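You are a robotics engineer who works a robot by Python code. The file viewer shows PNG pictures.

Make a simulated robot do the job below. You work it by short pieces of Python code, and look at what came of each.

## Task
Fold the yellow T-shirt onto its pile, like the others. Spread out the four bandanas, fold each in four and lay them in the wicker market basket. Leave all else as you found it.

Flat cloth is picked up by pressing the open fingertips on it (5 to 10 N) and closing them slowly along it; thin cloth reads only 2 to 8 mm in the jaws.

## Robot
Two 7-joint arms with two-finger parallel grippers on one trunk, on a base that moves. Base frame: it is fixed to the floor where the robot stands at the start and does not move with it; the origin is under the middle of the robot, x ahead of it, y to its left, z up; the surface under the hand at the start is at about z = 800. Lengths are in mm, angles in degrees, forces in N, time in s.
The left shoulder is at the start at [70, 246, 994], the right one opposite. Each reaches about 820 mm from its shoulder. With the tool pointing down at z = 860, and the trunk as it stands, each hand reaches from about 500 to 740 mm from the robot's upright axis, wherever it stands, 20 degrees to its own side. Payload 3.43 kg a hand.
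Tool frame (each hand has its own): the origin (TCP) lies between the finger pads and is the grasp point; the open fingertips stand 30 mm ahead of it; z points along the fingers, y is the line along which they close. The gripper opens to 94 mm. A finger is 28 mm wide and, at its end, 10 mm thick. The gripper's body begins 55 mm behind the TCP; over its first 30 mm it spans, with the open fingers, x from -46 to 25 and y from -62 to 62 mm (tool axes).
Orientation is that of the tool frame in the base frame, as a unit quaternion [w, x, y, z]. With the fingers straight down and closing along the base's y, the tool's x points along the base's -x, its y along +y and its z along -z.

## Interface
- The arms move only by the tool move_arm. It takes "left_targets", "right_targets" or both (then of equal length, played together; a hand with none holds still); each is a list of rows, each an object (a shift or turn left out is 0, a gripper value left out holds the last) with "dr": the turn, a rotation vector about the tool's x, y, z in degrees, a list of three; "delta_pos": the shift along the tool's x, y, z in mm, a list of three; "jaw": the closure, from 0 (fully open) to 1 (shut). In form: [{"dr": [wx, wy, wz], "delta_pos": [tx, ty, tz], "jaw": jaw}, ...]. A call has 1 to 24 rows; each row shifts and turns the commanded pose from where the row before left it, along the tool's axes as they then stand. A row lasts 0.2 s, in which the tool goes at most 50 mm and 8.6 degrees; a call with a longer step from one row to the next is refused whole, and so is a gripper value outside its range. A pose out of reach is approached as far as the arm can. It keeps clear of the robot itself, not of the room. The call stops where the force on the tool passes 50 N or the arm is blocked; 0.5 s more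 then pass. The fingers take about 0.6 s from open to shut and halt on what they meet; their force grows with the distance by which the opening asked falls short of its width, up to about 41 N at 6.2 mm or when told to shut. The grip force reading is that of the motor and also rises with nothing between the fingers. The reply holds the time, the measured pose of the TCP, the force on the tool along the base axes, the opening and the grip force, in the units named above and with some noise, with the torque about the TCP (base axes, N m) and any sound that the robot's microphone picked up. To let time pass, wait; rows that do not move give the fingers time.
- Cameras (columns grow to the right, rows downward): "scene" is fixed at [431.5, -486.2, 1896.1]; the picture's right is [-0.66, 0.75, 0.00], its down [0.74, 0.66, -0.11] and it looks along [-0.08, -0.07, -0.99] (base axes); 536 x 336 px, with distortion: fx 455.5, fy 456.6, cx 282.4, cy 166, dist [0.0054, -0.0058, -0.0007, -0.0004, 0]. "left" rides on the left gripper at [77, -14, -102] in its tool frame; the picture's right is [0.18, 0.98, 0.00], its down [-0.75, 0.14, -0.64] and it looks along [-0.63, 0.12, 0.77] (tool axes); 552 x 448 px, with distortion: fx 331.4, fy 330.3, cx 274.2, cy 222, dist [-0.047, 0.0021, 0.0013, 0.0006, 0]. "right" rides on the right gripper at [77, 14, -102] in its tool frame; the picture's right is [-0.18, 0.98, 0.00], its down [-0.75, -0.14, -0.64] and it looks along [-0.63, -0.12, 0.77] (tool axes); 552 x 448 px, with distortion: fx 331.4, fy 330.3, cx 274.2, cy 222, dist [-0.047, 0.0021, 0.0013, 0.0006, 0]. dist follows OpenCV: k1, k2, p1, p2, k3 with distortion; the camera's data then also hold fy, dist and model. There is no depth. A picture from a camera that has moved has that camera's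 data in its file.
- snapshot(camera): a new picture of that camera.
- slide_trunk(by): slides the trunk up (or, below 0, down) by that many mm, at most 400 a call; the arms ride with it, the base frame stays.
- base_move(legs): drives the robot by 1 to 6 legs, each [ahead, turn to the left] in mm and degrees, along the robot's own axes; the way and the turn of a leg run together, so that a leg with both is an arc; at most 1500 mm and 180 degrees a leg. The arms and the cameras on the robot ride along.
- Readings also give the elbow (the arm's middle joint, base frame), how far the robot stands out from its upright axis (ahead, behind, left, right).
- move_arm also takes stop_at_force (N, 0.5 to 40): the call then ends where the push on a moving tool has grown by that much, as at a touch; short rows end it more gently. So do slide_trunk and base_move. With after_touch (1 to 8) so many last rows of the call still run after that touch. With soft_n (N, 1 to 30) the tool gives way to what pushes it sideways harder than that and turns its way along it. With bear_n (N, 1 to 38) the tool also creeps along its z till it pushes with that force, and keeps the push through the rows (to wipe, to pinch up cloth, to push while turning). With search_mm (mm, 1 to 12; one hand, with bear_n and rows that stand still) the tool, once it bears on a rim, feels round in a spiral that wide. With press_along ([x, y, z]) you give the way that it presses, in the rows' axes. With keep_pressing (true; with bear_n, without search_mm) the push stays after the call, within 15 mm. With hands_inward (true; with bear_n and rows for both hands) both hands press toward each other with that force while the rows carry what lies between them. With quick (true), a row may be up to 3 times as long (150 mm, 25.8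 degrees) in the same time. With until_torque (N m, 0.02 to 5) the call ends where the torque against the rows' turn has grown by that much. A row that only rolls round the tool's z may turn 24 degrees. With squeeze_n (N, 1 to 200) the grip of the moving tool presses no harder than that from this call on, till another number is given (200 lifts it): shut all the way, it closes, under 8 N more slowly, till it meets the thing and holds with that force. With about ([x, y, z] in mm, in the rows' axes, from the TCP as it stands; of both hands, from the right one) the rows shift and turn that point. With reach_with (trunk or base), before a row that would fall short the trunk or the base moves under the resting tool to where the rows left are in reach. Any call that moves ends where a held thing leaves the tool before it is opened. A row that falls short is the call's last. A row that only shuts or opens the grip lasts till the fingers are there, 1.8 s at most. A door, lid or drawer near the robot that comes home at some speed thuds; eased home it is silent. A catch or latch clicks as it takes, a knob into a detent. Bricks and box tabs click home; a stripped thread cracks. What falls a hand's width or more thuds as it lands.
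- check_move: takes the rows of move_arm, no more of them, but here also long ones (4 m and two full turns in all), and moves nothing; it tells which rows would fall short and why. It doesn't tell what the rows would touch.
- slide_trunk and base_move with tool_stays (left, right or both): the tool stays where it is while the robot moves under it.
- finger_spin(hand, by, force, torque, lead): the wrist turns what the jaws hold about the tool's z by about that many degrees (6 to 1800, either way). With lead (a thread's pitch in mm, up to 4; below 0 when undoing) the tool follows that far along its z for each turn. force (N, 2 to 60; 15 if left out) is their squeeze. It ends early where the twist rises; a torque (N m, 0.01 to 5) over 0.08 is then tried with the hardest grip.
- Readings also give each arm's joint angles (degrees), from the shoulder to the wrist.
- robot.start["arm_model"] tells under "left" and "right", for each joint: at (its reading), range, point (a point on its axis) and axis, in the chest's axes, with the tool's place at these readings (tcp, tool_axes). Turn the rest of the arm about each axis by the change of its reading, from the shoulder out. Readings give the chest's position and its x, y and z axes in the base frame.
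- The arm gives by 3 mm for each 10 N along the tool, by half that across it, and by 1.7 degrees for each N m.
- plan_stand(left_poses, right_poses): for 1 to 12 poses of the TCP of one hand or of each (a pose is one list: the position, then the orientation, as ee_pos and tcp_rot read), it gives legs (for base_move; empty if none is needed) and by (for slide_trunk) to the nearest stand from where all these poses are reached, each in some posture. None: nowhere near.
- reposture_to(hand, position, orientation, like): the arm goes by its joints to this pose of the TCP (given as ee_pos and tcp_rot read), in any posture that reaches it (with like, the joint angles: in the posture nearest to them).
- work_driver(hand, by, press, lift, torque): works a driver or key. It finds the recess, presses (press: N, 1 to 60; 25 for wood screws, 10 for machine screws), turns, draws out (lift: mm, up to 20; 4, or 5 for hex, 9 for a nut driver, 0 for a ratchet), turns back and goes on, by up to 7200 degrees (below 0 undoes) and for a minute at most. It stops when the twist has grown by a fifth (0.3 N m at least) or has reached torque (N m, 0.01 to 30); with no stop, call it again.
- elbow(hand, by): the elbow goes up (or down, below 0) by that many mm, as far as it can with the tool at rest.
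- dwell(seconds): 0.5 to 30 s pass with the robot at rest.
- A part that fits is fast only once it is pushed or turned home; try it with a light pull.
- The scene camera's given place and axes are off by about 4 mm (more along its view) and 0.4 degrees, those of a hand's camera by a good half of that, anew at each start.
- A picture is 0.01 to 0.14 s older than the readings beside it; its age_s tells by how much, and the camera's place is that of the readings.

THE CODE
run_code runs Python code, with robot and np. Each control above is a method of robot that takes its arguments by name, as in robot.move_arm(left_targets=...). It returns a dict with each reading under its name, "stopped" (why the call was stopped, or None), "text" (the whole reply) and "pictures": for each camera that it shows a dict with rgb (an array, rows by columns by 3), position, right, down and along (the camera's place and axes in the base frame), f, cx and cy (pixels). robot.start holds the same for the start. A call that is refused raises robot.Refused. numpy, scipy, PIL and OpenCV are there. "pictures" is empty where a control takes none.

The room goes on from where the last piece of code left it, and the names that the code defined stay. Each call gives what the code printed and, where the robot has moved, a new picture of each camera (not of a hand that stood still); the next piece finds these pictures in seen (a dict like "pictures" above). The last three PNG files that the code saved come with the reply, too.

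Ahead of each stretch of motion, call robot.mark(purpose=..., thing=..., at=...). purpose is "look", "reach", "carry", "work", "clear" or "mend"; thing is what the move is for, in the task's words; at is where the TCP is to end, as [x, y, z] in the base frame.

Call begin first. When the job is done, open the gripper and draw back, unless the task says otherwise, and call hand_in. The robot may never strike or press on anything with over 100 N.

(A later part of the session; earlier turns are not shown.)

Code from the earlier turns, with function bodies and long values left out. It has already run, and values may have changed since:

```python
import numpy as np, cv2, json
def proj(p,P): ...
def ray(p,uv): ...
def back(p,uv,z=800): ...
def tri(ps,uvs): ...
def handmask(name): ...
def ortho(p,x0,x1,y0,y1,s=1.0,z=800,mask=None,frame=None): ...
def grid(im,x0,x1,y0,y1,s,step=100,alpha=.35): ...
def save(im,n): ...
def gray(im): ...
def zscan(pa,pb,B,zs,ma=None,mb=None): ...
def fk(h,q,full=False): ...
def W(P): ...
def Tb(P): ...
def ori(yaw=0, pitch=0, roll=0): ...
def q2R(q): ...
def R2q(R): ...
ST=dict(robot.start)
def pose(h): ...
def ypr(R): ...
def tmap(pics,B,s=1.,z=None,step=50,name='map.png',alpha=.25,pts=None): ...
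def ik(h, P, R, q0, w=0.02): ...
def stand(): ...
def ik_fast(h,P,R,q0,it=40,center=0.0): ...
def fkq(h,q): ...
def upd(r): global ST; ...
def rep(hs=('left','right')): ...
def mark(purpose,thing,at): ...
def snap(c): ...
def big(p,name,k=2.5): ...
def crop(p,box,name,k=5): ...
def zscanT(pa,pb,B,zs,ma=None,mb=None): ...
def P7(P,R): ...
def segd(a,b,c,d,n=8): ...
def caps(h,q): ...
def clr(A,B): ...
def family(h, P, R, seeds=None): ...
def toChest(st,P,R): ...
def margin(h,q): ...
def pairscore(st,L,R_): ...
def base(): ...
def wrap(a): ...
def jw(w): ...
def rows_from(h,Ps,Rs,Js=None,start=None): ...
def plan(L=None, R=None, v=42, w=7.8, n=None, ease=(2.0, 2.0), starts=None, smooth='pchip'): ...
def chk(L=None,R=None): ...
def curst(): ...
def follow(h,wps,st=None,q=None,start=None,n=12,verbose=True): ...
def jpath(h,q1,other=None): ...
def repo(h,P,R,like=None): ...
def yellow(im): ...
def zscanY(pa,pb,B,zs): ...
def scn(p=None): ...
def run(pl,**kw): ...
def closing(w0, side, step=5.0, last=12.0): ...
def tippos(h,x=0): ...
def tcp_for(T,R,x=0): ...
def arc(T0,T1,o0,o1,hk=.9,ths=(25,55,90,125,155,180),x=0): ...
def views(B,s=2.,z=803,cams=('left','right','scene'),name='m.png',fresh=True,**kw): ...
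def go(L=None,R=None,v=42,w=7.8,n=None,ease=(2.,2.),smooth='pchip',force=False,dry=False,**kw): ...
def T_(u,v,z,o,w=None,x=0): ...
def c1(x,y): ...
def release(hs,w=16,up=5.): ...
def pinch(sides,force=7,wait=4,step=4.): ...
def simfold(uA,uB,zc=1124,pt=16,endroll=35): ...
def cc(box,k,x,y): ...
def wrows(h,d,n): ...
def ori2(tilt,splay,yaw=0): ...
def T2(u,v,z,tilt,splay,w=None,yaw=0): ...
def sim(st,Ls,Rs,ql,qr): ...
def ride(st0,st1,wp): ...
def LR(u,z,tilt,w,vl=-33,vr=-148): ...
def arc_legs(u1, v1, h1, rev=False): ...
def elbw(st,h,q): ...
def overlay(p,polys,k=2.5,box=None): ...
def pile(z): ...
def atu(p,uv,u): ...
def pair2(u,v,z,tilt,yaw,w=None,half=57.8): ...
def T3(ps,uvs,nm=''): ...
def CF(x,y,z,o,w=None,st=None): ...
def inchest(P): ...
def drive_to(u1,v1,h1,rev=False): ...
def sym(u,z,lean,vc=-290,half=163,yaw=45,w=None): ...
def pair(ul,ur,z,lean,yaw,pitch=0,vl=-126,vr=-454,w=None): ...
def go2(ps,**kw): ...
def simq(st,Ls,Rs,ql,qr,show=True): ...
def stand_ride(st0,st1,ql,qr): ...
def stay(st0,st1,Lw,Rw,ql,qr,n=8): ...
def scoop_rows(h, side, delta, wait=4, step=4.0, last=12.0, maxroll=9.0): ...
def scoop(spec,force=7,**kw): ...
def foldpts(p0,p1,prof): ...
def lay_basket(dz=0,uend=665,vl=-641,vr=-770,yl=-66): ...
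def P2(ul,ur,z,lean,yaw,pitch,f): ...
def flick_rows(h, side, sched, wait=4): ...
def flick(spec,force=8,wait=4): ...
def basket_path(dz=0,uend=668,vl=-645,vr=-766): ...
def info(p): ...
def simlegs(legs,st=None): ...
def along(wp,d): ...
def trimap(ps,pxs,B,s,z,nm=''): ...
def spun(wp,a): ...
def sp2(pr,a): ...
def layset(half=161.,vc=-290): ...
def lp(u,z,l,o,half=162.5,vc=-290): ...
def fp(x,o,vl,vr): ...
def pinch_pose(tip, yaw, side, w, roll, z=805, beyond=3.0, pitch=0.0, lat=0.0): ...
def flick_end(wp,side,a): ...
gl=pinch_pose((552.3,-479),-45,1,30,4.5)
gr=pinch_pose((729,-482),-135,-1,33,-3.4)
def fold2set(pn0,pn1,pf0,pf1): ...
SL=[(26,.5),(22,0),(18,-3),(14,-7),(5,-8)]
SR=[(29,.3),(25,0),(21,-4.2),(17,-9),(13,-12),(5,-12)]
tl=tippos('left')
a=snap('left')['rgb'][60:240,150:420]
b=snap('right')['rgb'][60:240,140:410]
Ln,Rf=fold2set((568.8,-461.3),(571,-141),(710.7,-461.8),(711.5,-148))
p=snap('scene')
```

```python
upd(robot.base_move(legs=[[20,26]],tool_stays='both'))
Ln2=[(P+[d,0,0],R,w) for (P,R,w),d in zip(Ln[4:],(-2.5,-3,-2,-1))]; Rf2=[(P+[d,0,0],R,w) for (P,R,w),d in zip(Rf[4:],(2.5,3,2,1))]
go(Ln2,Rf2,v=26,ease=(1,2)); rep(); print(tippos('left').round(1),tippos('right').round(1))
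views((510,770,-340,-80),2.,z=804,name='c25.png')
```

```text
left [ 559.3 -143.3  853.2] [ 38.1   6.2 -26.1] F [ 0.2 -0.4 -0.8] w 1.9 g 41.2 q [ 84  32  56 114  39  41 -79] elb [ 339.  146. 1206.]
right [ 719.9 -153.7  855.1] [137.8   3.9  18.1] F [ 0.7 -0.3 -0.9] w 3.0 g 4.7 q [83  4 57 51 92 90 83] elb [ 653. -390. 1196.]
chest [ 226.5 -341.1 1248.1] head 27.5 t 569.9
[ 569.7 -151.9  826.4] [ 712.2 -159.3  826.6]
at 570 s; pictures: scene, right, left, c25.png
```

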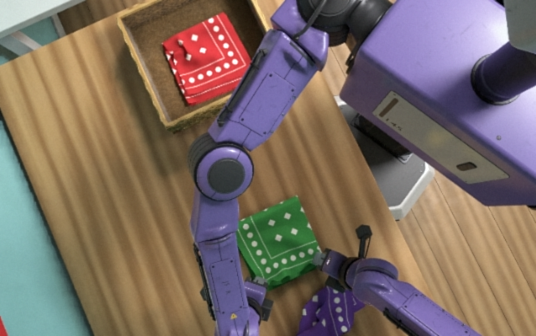

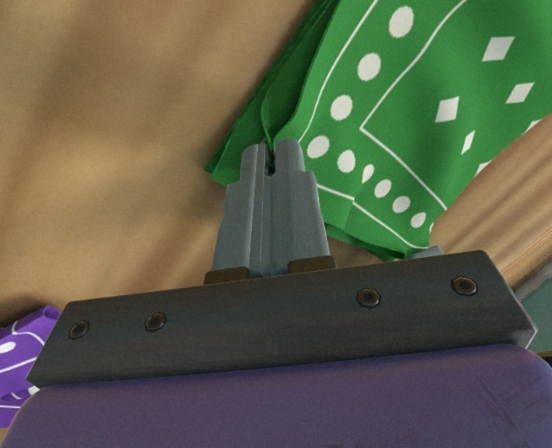

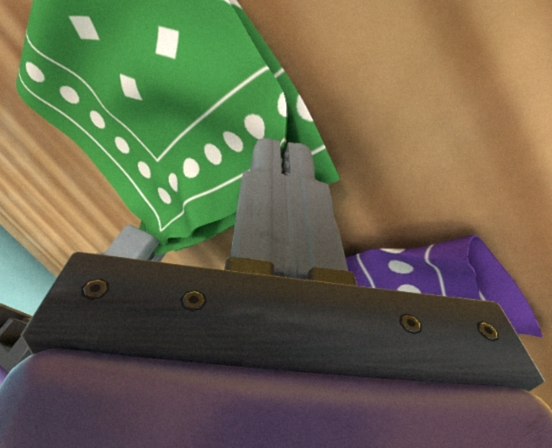

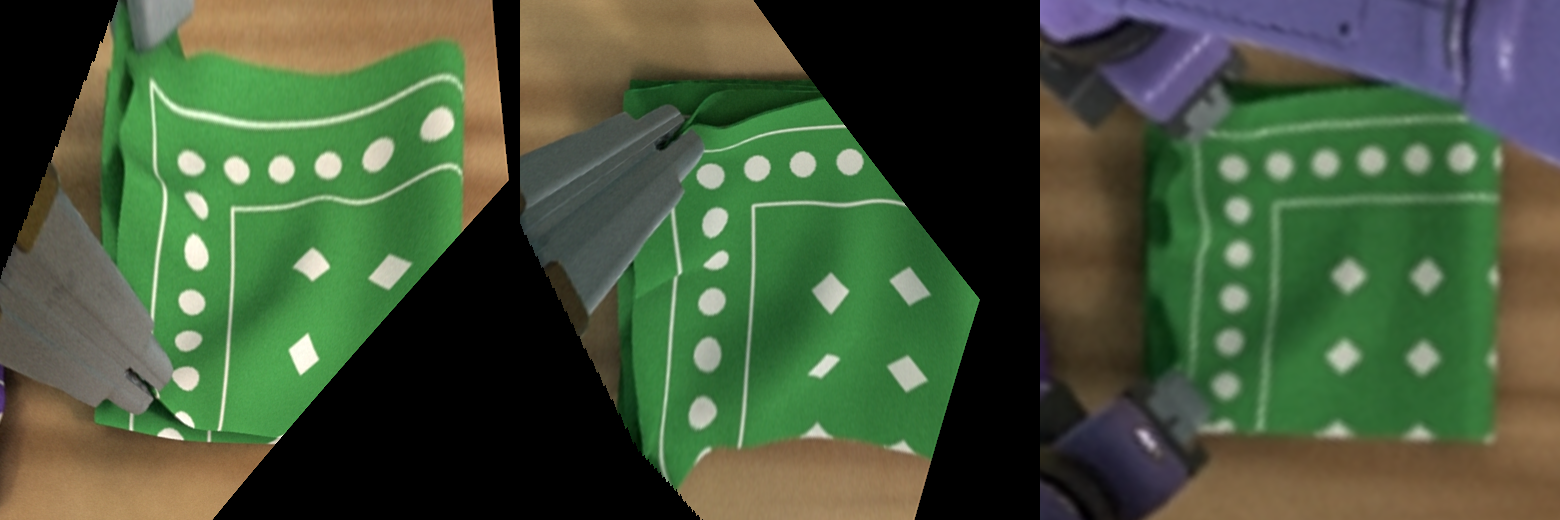

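```python
go([T_(568.5,-142,814,(40,5,-27))],[T_(717,-148.5,815,(-224,3,19))],v=12); rep()
pa=snap('left'); pb=snap('right')
mark('clear','the green bandana',(735,-120,880))
release(['left','right'],w=18,up=4)
Pl,Rl=pose('left'); Pr,Rr=pose('right')
go([(Pl+[-12,16,9],Rl),T_(548,-112,862,(43,2,-14))],[(Pr+[13,16,9],Rr),T_(735,-122,862,(-225,2,10))],v=22); rep()
views((510,770,-340,-80),2.,z=804,name='c26.png')
```

```text
left [ 558.6 -133.8  841.1] [ 39.9   4.7 -26.8] F [ 0.2 -0.3  0.1] w 1.9 g 41.1 q [ 83  34  55 113  40  38 -79] elb [ 332.  149. 1200.]
right [ 724.7 -142.6  843.7] [136.1   3.   18.9] F [-0.8 -0.7 -0.8] w 3.0 g 5.4 q [79 -2 56 40 92 92 80] elb [ 635. -368. 1179.]
chest [ 226.5 -341.2 1248.1] head 27.5 t 571.3
left [ 541.5 -107.3  890.9] [ 42.9   2.3 -14.1] F [-0.3 -0.3 -1. ] w 17.8 g 0.0 q [ 96  33  53 118  56  53 -87] elb [ 338.  151. 1256.]
right [ 739.7 -118.9  892.1] [134.9   2.   10.1] F [ 0.6 -0.3 -0.9] w 17.8 g 0.1 q [87  3 59 52 90 85 91] elb [ 653. -384. 1218.]
chest [ 226.6 -341.4 1247.9] head 27.5 t 573.6
at 574 s; pictures: scene, right, left, c26.png
```

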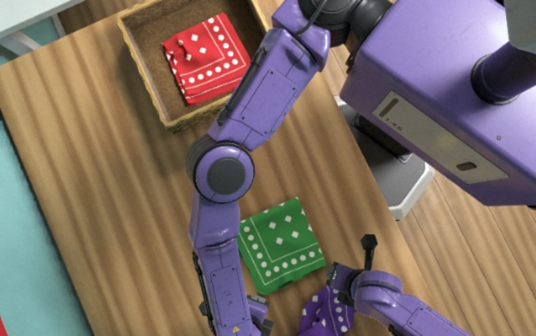

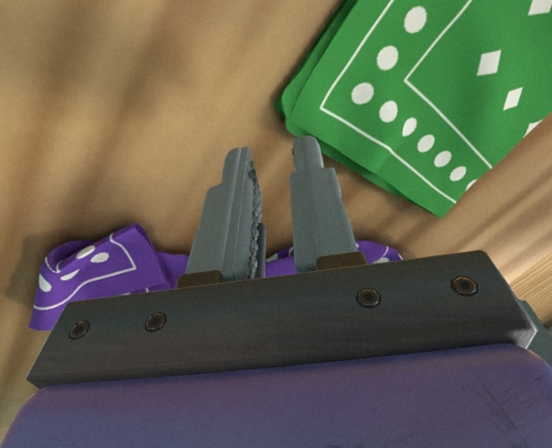

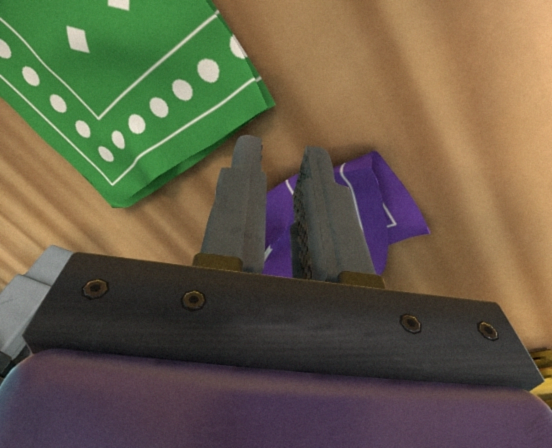

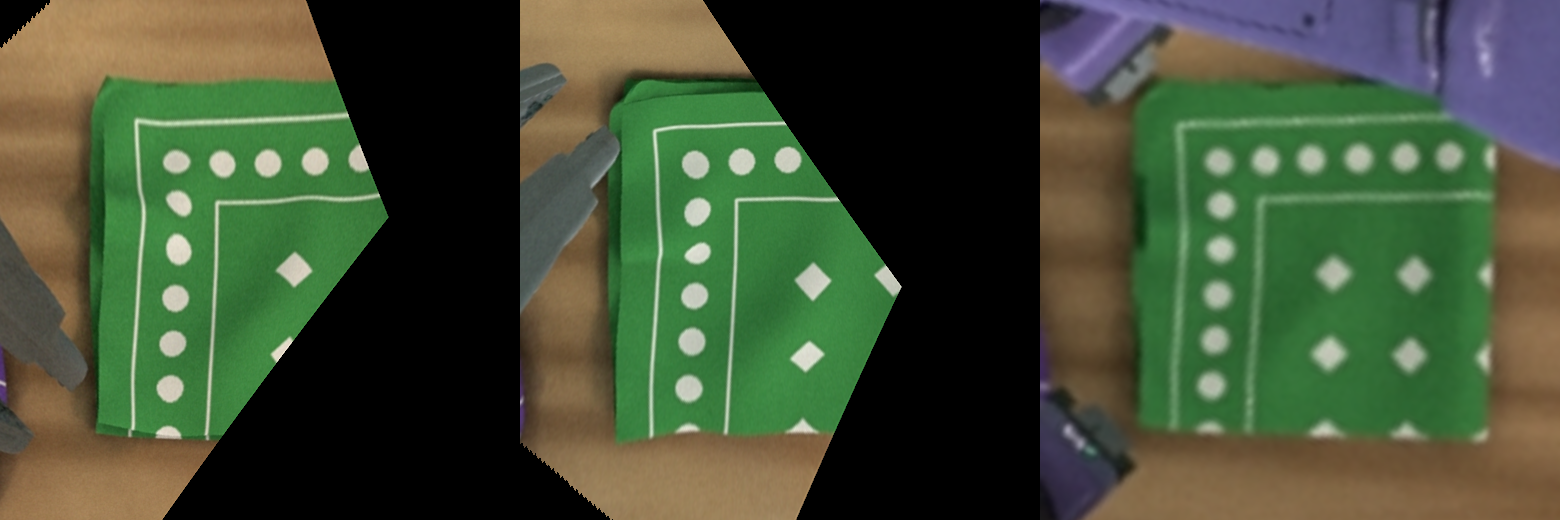

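```python
st=curst(); ql=np.array(ST['left_joint angles']); qr=np.array(ST['right_joint angles'])
gl=pinch_pose((553,-128),45,-1,40,-7); gr=pinch_pose((551,-303),-225,-1,38,-6.5)
hl=T_(560,-136,848,(45,1,-7),40); hr=T_(562,-293,848,(-225,1,-6.5),38)
Ls=[T_(552,-120,860,(44,2,-11),30),hl]; Rs=[T_(655,-235,875,(-225,2,0),30),hr]
simq(st,Ls+[gl,flick_end(gl,-1,-8)],Rs+[gr,flick_end(gr,-1,-4)],ql,qr)
mark('reach','the folded green bandana',hr[0])
go(Ls,Rs); rep()
a=tmap([('left',snap('left'))],(520,620,-190,-90),6,z=803,step=20,name=None); b=tmap([('right',snap('right'))],(520,620,-340,-240),6,z=803,step=20,name=None)
save(np.hstack([grid(a,520,620,-190,-90,6,20,.25),grid(b,520,620,-340,-240,6,20,.25)]),'c27.png')
```

```text
[ 547. -117.  889.] [ 96  29  54 116  58  56 -86] 0 | [ 656. -236.  905.] [100  31  53 108  72  65 129] 0 clr 58
[ 557. -134.  878.] [ 94  22  55 110  61  60 -87] 0 | [ 560. -296.  878.] [ 99  35  45 131  42  63 161] 0 clr 51
[ 562. -137.  835.] [ 88  19  54 103  60  57 -87] 0 | [ 560. -294.  835.] [ 92  31  44 125  37  62 164] 0 clr 43
[ 578. -153.  837.] [ 88  10  55  95  67  65 -93] 0 | [ 573. -281.  837.] [ 93  29  46 120  48  61 156] 0 clr 0
left [ 557.9 -133.7  878. ] [45.   0.7 -7.1] F [-0.6  0.4  0.4] w 40.3 g 0.1 q [ 94  22  55 110  62  60 -87] elb [ 382.  114. 1250.]
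right [ 560.  -296.5  876.5] [135.2   1.3  -6.6] F [-1.   0.2 -0.6] w 37.4 g 0.1 q [ 99  35  45 131  42  63 161] elb [ 692. -543. 1265.]
chest [ 226.5 -341.4 1248.1] head 27.5 t 576.0
at 576 s; pictures: scene, right, left, c27.png
```

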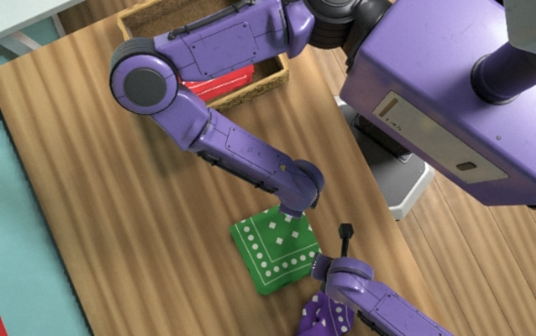

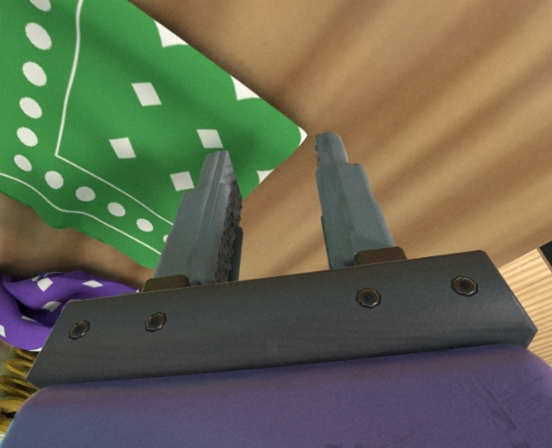

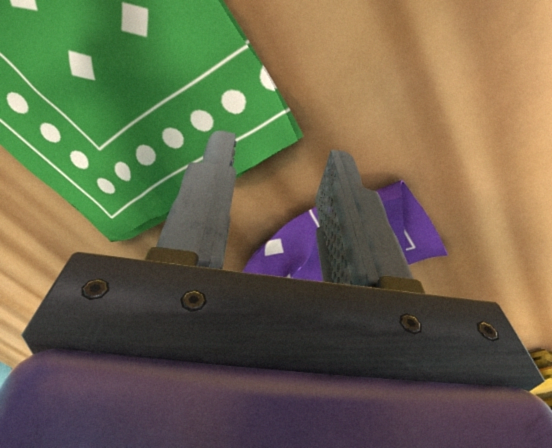

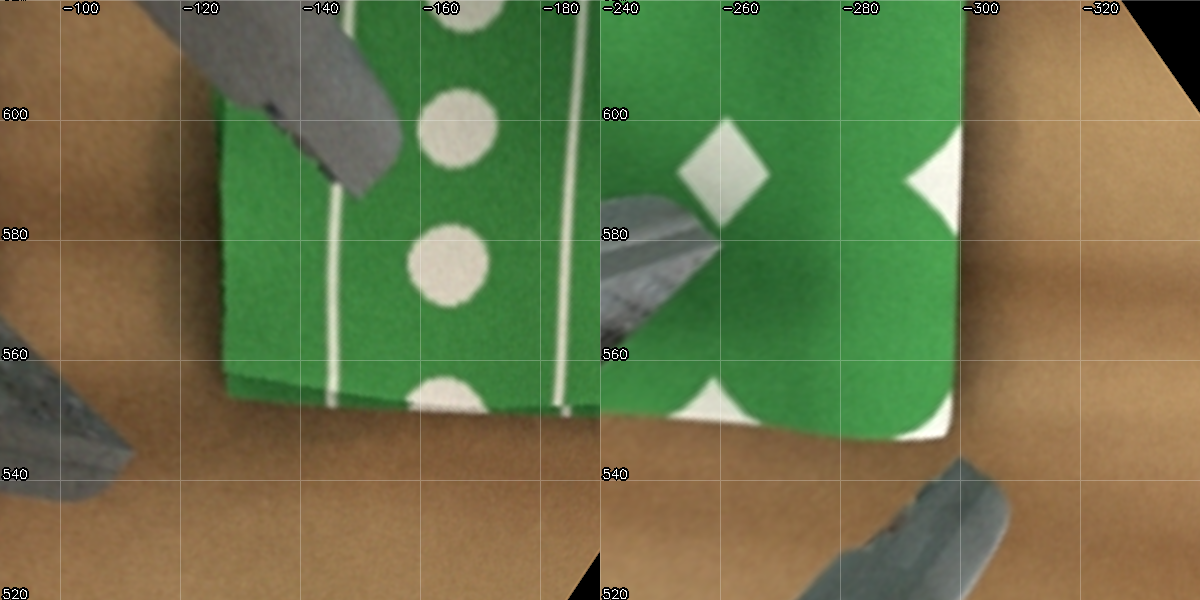

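```python
gl=pinch_pose((554,-127.5),45,-1,40,-7,z=806); gr=pinch_pose((550,-302),-225,-1,37.5,-6.5,z=806)
go([along(gl,-12),gl],[along(gr,-12),gr],v=20)
a=snap('left')['rgb'][60:240,150:420]; b=snap('right')['rgb'][60:240,140:410]
save(cv2.resize(np.hstack([a,b]),None,fx=2.8,fy=2.8,interpolation=cv2.INTER_CUBIC),'c28.png'); rep()
```

```text
left [ 563.3 -136.8  835.9] [45.  -0.  -6.7] F [-0.4  0.2 -0.1] w 40.3 g 0.0 q [ 88  19  54 103  60  57 -88] elb [ 391.  103. 1220.]
right [ 559.7 -293.   835.8] [135.   -0.2  -6.4] F [-0.4 -0.3 -0.5] w 37.4 g 0.1 q [ 88  34  48 125  34  67 159] elb [ 691. -540. 1218.]
chest [ 226.5 -341.2 1248.2] head 27.5 t 577.4
at 577 s; pictures: scene, right, left, c28.png
```

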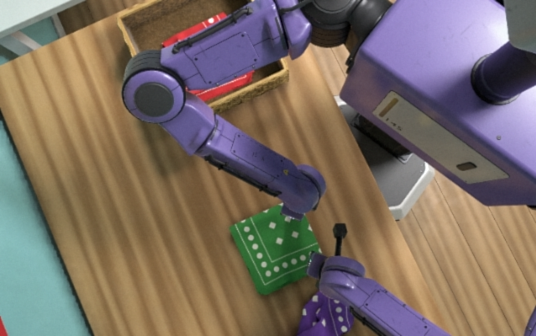

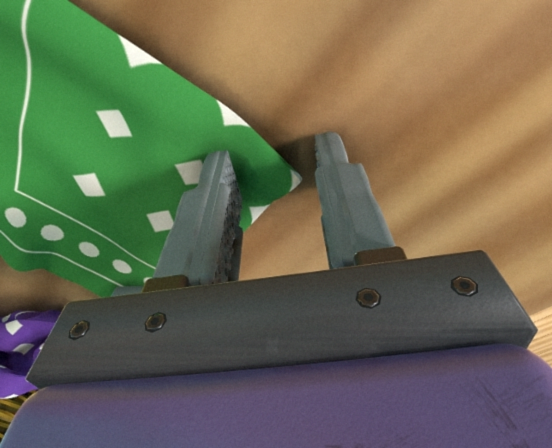

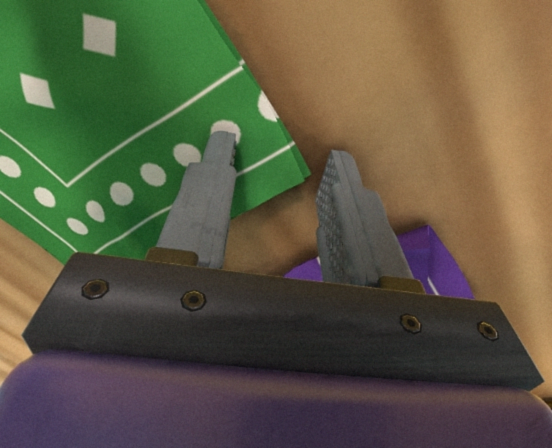

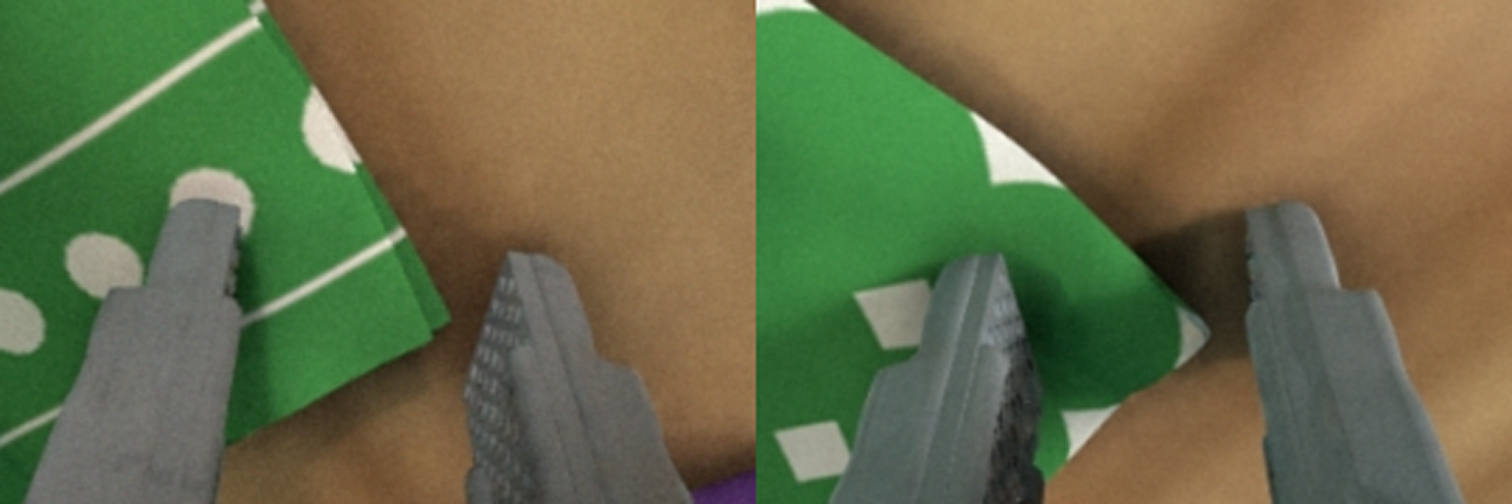

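```python
mark('work','pinch the near corners of the folded green bandana',pose('right')[0])
CL=[(36,.5),(32,0),(28,-3),(24,-6),(20,-8),(16,-8),(12,-8),(5,-8)]
CR=[(34,.5),(30,1),(26,1),(22,1),(18,1),(15,.5),(12,0),(5,0)]
flick({'left':(-1,CL),'right':(-1,CR)}); rep(); print(tippos('left').round(1),tippos('right').round(1))
a=snap('left')['rgb'][60:240,150:420]; b=snap('right')['rgb'][60:240,140:410]
save(cv2.resize(np.hstack([a,b]),None,fx=2.8,fy=2.8,interpolation=cv2.INTER_CUBIC),'c29.png')
```

```text
['left_mean force: [-1.9, 2.82, 8.96]', 'right_mean force: [-2.56, 0.03, 6.44]']
left [ 578.3 -152.8  834.3] [45.1  0.4  1.2] F [-2.9  1.5  8.5] w 4.1 g 12.0 q [ 88   9  55  94  67  65 -93] elb [ 420.   63. 1220.]
right [ 569.6 -281.   832.9] [ 1.349e+02 -1.000e-01 -6.400e+00] F [-1.7 -0.4  6.5] w 4.1 g 40.6 q [ 87  33  50 122  37  66 157] elb [ 692. -533. 1215.]
chest [ 224.8 -341.5 1248.2] head 27.5 t 580.4
[ 578.  -152.2  804.3] [ 572.  -278.6  803.1]
at 580 s; pictures: scene, right, left, c29.png
```

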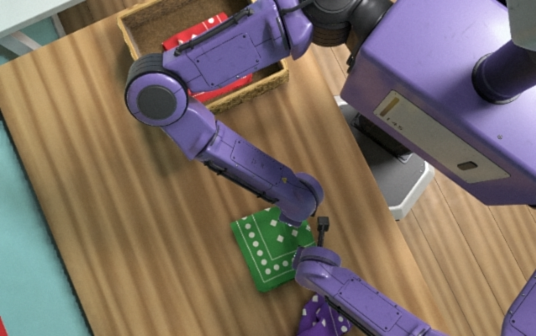

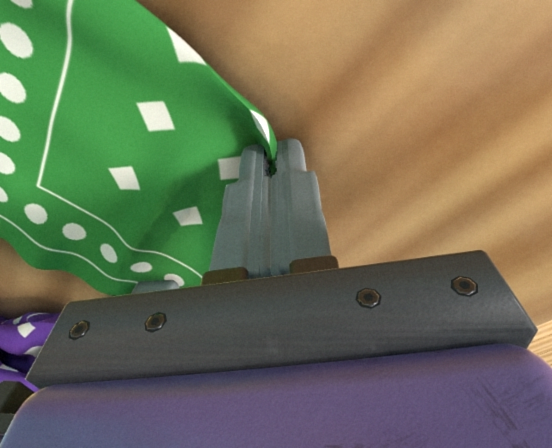

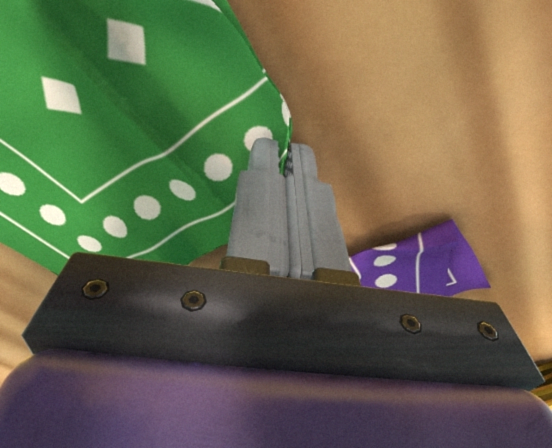

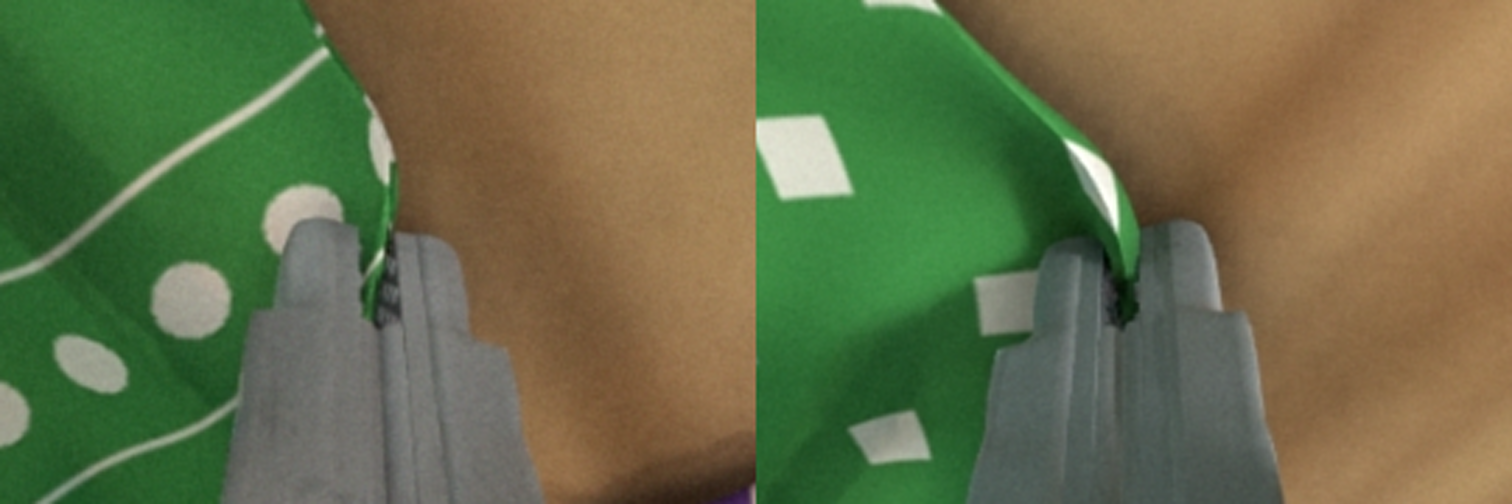

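```python
st=curst(); ql=np.array(ST['left_joint angles']); qr=np.array(ST['right_joint angles'])
def liftset(tl,tr):
    sp=np.linalg.norm(tl[:2]-tr[:2]); vm=(tl[1]+tr[1])/2
    L=[T_(tl[0]+8,tl[1],828,(49,-3,-4)),T_(630,vm+sp/2,950,(72,-14,-2)),T_(570,-242+np.sqrt(sp**2-900)/2,1066,(88,-18,0))]
    R=[T_(tr[0]+8,tr[1],828,(-228,3,-7)),T_(632,vm-sp/2,950,(-246,14,-3)),T_(600,-242-np.sqrt(sp**2-900)/2,1066,(-256,18,0))]
    return L,R,sp
Lu,Ru,sp=liftset(tippos('left'),tippos('right')); print(sp)
a,b,w,c=simq(st,Lu,Ru,ql,qr)
st2=(st[0],st[1],st[2]-61,st[3]); Lb,Rb=basket_path(dz=10,vl=-705+sp/2,vr=-705-sp/2)
simq(st2,Lb,Rb,a,b); go(Lu,Ru,dry=True)
```

```text
126.57545610682602
[ 585. -150.  858.] [ 89  15  58  97  69  63 -92] 0 | [ 578. -282.  858.] [ 90  38  51 125  40  64 156] 0 clr 16
[ 631. -145.  979.] [ 95  20  70  93  86  76 -90] 0 | [ 634. -286.  979.] [102  57  61 129  66  67 147] 0 clr 42
[ 570. -171. 1095.] [106  30  79 112  91  81 -66] 0 | [ 602. -312. 1095.] [115  70  70 141  78  81 149] 0 clr 59
[ 418. -633. 1077.] [106   6  81 111  73  73  12] 0 | [ 413. -777. 1077.] [116  77  64 122  82  96  81] 0 clr 58
[ 441. -633. 1014.] [101   6  73 111  63  68  25] 0 | [ 439. -777. 1014.] [108  69  61 116  84  84  80] 0 clr 60
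[ 492. -633.  977.] [ 98   8  69 106  62  67  27] 0 | [ 491. -776.  977.] [101  58  62 106  85  77  86] 0 clr 52
[ 554. -635.  930.] [93 11 65 98 62 65 26] 0 | [ 553. -775.  930.] [93 44 64 92 86 71 93] 0 clr 46
[ 604. -636.  895.] [88 12 65 88 66 64 22] 0 | [ 602. -773.  895.] [ 88  34  65  80  85  66 100] 0 clr 40
[ 656. -638.  873.] [85 10 65 75 72 66 16] 0 | [ 653. -771.  873.] [ 84  22  65  65  84  67 105] 0 clr 33
[ 668. -638.  868.] [84 10 65 71 73 67 14] 0 | [ 665. -770.  868.] [ 83  18  65  60  84  67 105] 0 clr 31
10 rows: every row is in reach
at 580 s; pictures: scene
```

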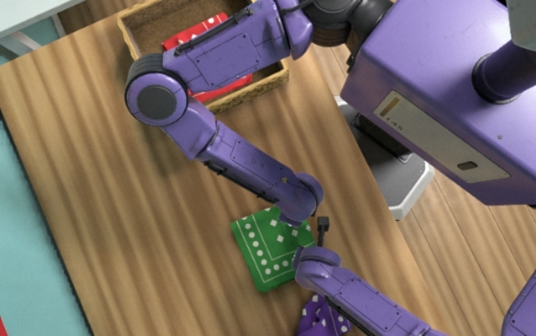

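```python
mark('carry','the folded green bandana to the basket',Rb[-1][0])
go(Lu,Ru,v=30); rep()
p1=snap('scene')
if min(ST['left_grip_width'],ST['right_grip_width'])>2.5:
    upd(robot.base_move(legs=[[0,-60]])); go(Lb[:1],Rb[:1],v=30); rep()
p=snap('scene'); crop(p,(100,0,380,200),'c30.png',k=3)
```

```text
left [ 570.8 -170.1 1091.5] [ 88.  -18.2  -0.1] F [ 0.1 -0.8 -1. ] w 4.1 g 10.4 q [106  30  78 112  91  80 -66] elb [ 347.  135. 1315.]
right [ 603.2 -312.4 1091.9] [104.2  18.1  -0.3] F [-0.5  1.3 -1.6] w 3.7 g 41.0 q [115  70  70 141  78  80 150] elb [ 629. -705. 1293.]
chest [ 226.6 -341.4 1248.1] head 27.5 t 583.3
left [ 417.3 -633.  1076.4] [ 72.  -18.    0.1] F [ 0.1 -0.2 -0.4] w 4.1 g 10.4 q [106   4  81 110  73  72  11] elb [ 650. -327. 1325.]
right [ 412.8 -777.3 1077.1] [77.9 18.  -0.1] F [-0.1  0.6 -1.8] w 3.7 g 40.7 q [117  80  63 124  81  97  81] elb [  66. -863. 1271.]
chest [ 226.3 -341.7 1248.1] head -32.4 t 589.1
at 589 s; pictures: scene, right, left, c30.png
```

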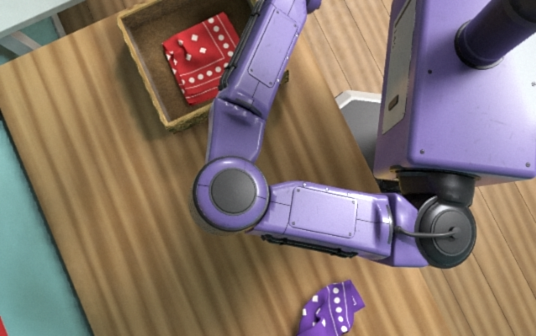

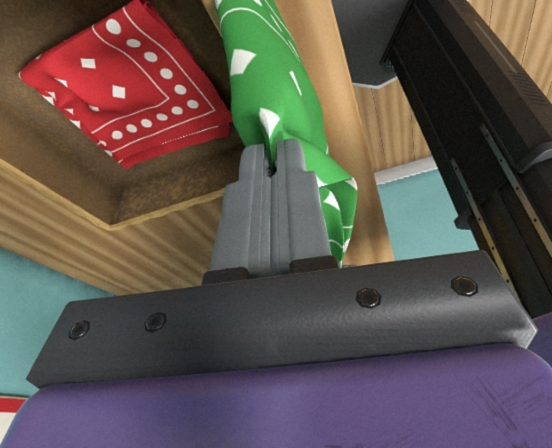

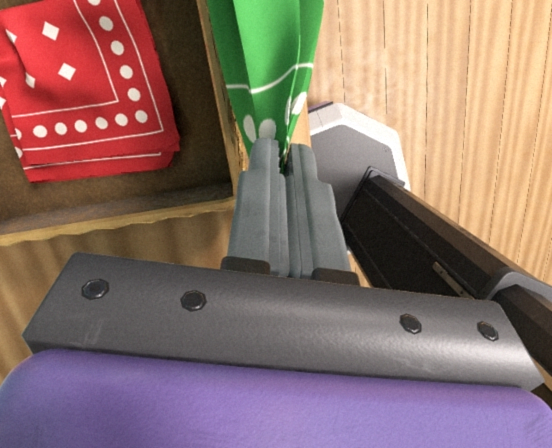

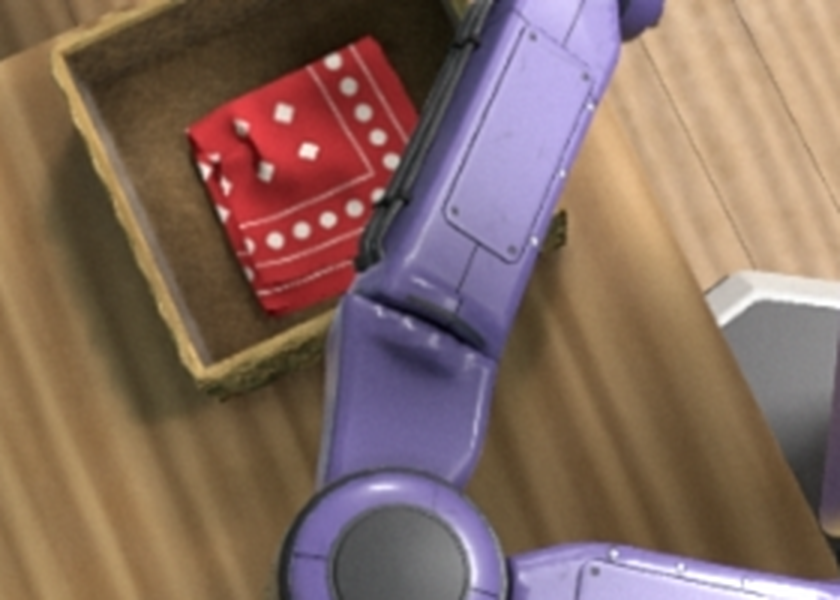

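```python
Lb,Rb=basket_path(dz=9,vl=-703+66,vr=-703-66)
go(Lb[1:5],Rb[1:5],v=24,ease=(2,1)); rep()
```

```text
left [ 605.4 -631.2  894.4] [106.  -11.3   2.2] F [-0.7 -3.4 -0.2] w 4.1 g 10.8 q [89 11 64 88 66 63 22] elb [ 677. -302. 1228.]
right [ 602.5 -771.3  893.6] [70.7 11.2 -1.9] F [-0.5  4.  -0.7] w 3.7 g 41.1 q [ 89  35  63  82  86  65 100] elb [ 288. -845. 1232.]
chest [ 226.5 -341.4 1248.1] head -32.4 t 592.2
at 592 s; pictures: scene, right, left
```

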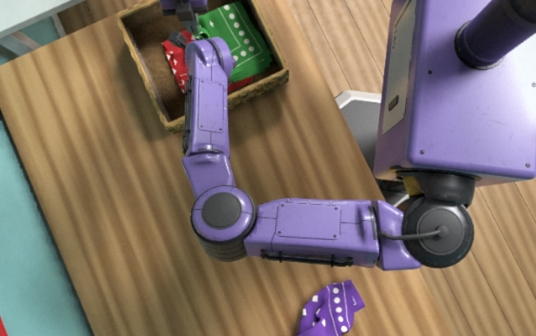

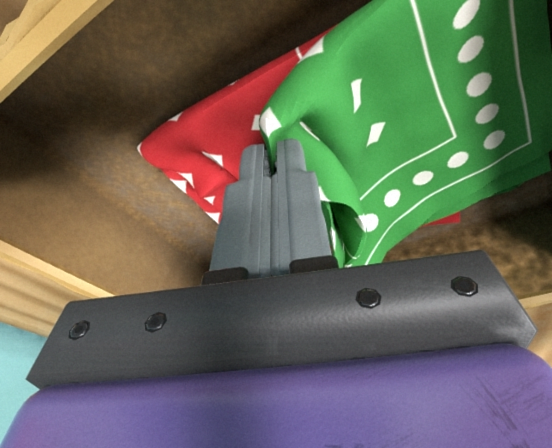

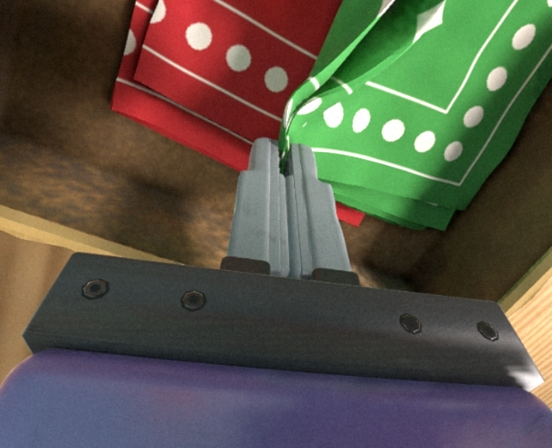

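```python
Lb,Rb=basket_path(dz=7,vl=-703+63,vr=-703-63)
go(Lb[5:],Rb[5:],v=16,ease=(1,2)); rep()
views((450,760,-860,-560),1.7,z=815,name='c31.png')
```

```text
left [ 667.3 -636.1  865.4] [115.7  -5.9   2.9] F [-0.9 -2.3 -0.4] w 4.1 g 10.6 q [84  8 65 70 74 67 13] elb [ 666. -314. 1204.]
right [ 664.9 -769.7  865.4] [61.9  6.  -3.1] F [-0.7  2.5 -0.8] w 3.7 g 41.1 q [ 84  20  63  62  85  66 108] elb [ 349. -799. 1207.]
chest [ 226.4 -341.4 1248.2] head -32.4 t 594.0
at 594 s; pictures: scene, right, left, c31.png
```

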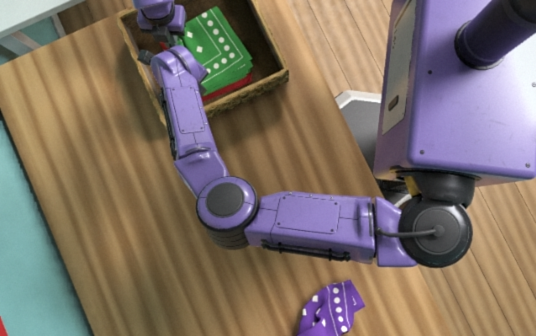

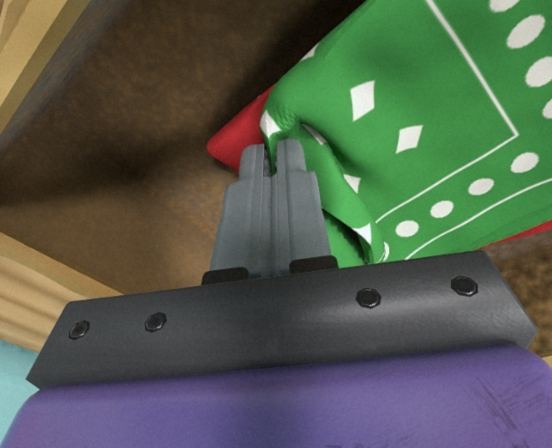

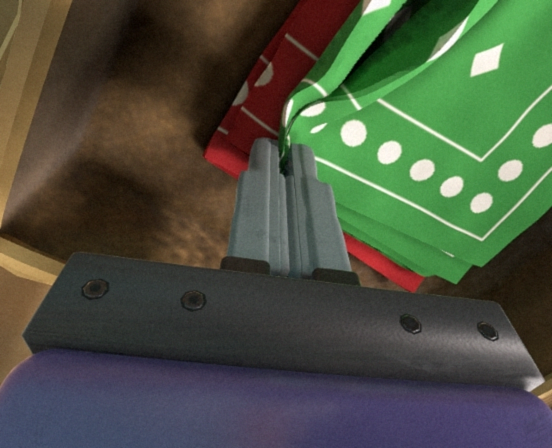

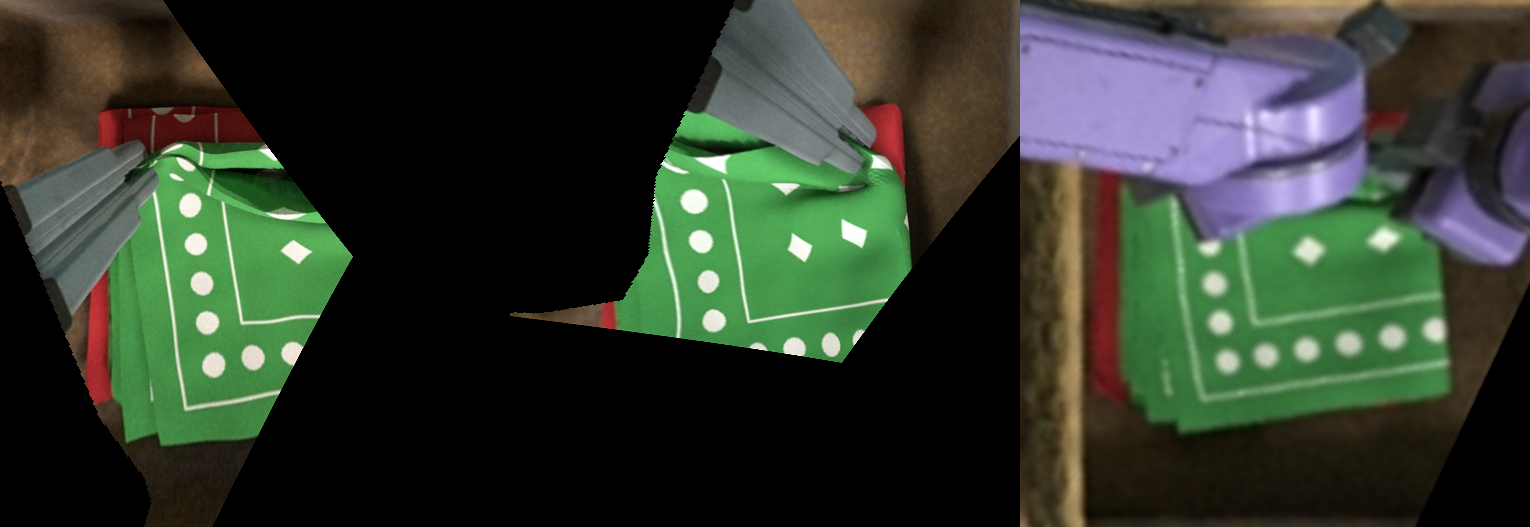

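```python
st=curst(); ql=np.array(ST['left_joint angles']); qr=np.array(ST['right_joint angles'])
def bk(u,z,yaw,pit,rol,sp=126.,vm=-701): return T_(u,vm+sp/2,z,(yaw,-pit,rol)),T_(u,vm-sp/2,z,(-180-yaw,pit,rol))
upb=[bk(660,880,108,11,2),bk(672,960,88,16,0),bk(722,1000,72,16,-6)]
dn=[bk(724,968,70,16,-6),bk(690,958,66,14,-5),bk(615,905,56,9,-5),bk(548,843,48,4,-6),bk(536,832,46,3,-7)]
ps=upb+dn
simq(st,[a for a,b in ps],[b for a,b in ps],ql,qr); go2(ps,dry=True)
```

```text
[ 659. -632.  909.] [90 13 65 82 71 64 13] 0 | [ 659. -770.  909.] [87 22 65 61 91 76 87] 0 clr 41
[ 672. -630.  989.] [ 97  20  69  89  77  66 -10] 0 | [ 672. -772.  989.] [94 21 67 57 95 89 58] 0 clr 51
[ 722. -629. 1029.] [101  22  70  84  82  68 -34] 0 | [ 722. -773. 1029.] [ 93   7  68  33  96 100  31] 0 clr 56
[ 724. -629.  997.] [ 97  21  69  82  81  65 -36] 0 | [ 724. -773.  997.] [ 89   3  67  25  96 100  25] 0 clr 56
[ 691. -630.  987.] [ 97  19  68  85  81  66 -36] 0 | [ 691. -772.  987.] [92 15 67 48 95 92 34] 0 clr 47
[ 615. -633.  935.] [ 94  12  64  88  75  65 -33] 0 | [ 615. -769.  935.] [93 31 64 76 88 78 41] 0 clr 33
[ 547. -634.  873.] [ 90   1  59  87  68  63 -27] 0 | [ 547. -768.  873.] [90 41 59 92 79 65 46] 0 clr 26
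[ 534. -634.  862.] [ 89  -1  58  87  66  63 -26] 0 | [ 534. -768.  862.] [89 43 58 95 77 62 46] 0 clr 29
15 rows: every row is in reach
at 594 s; pictures: scene
```

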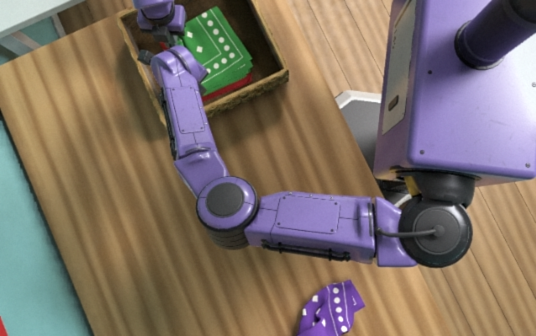

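```python
upb=[bk(660,880,108,11,2),bk(672,955,88,16,0),bk(720,995,72,16,-8)]
mark('mend','lay the green bandana evenly in the basket',upb[-1][1][0])
go2(upb,v=26); rep(); print(tippos('left').round(1),tippos('right').round(1))
p=snap('scene'); crop(p,(90,0,300,150),'c32.png',k=4)
```

```text
left [ 719.  -628.9 1024.3] [ 72.4 -15.6  -7.8] F [-0.5  0.1 -0.8] w 4.1 g 9.9 q [101  22  69  86  79  67 -31] elb [ 694. -249. 1291.]
right [ 719.1 -773.7 1023.3] [107.7  16.   -7.9] F [-0.5 -0.2 -2.1] w 3.7 g 40.7 q [93 11 69 38 97 96 35] elb [ 385. -764. 1253.]
chest [ 226.6 -341.6 1248.1] head -32.4 t 596.6
[ 720.5 -637.8  995.7] [ 720.6 -764.6  994.7]
at 597 s; pictures: scene, right, left, c32.png
```

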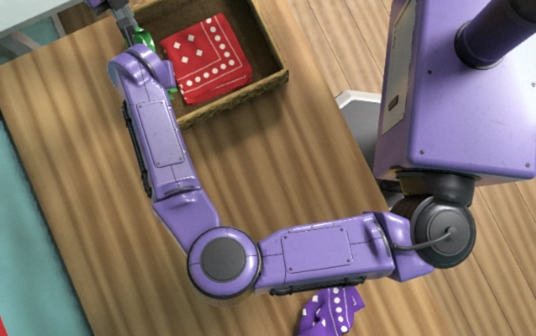

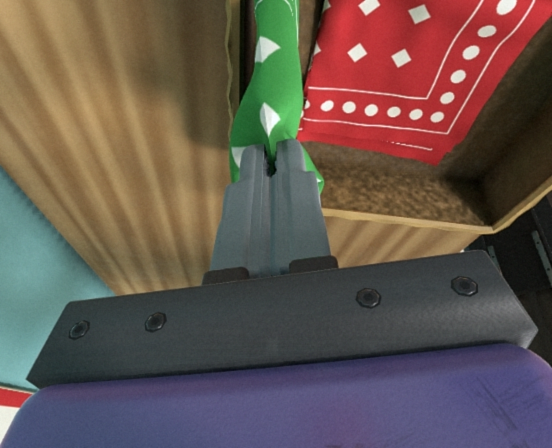

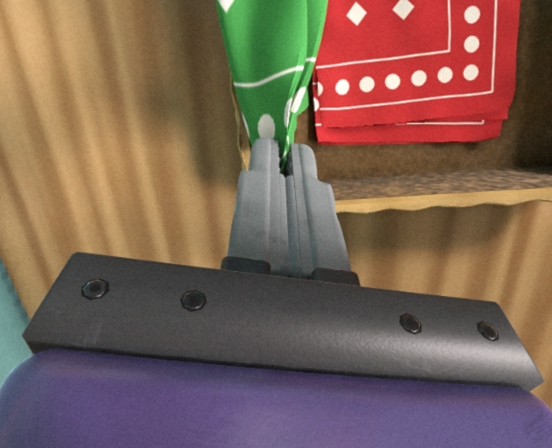

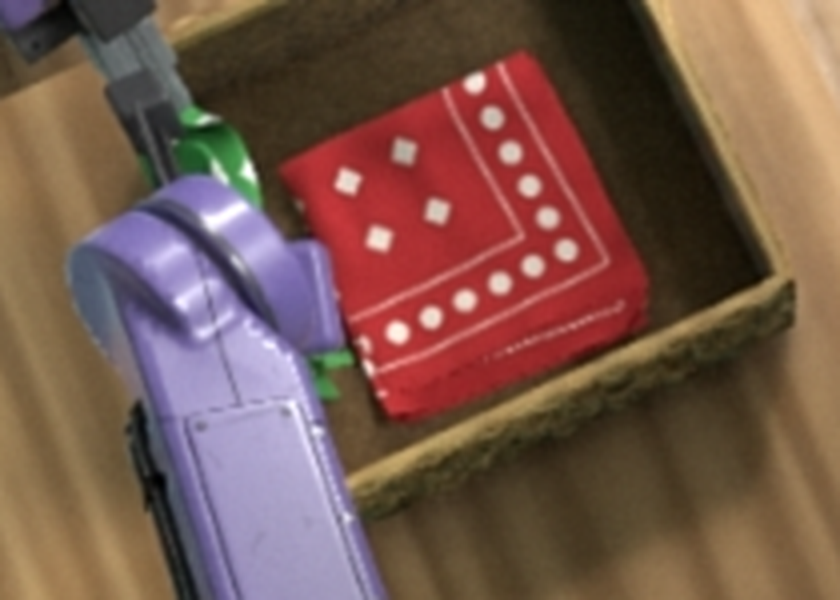

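```python
dn=[bk(720,961,70,16,-7),bk(685,953,66,14,-6),bk(612,903,56,9,-5),bk(548,843,48,4,-6),bk(537,831,46,3,-7)]
mark('carry','the folded green bandana into the basket',dn[-1][1][0])
go2(dn,v=20); rep(); print(tippos('left').round(1),tippos('right').round(1))
views((450,760,-860,-560),1.7,z=818,name='c33.png')
```

```text
left [ 535.8 -634.8  860.2] [46.  -3.3 -7.4] F [0.5 0.8 0.5] w 4.1 g 10.5 q [ 89  -1  58  87  66  62 -25] elb [ 645. -351. 1227.]
right [ 535.3 -767.4  861.8] [133.8   3.2  -6.8] F [-0.3 -0.4  0.2] w 3.7 g 41.1 q [89 43 58 94 77 62 46] elb [ 251. -861. 1229.]
chest [ 226.3 -341.3 1248.2] head -32.4 t 600.6
[ 537.4 -638.7  830.5] [ 536.7 -763.7  832.1]
at 601 s; pictures: scene, right, left, c33.png
```

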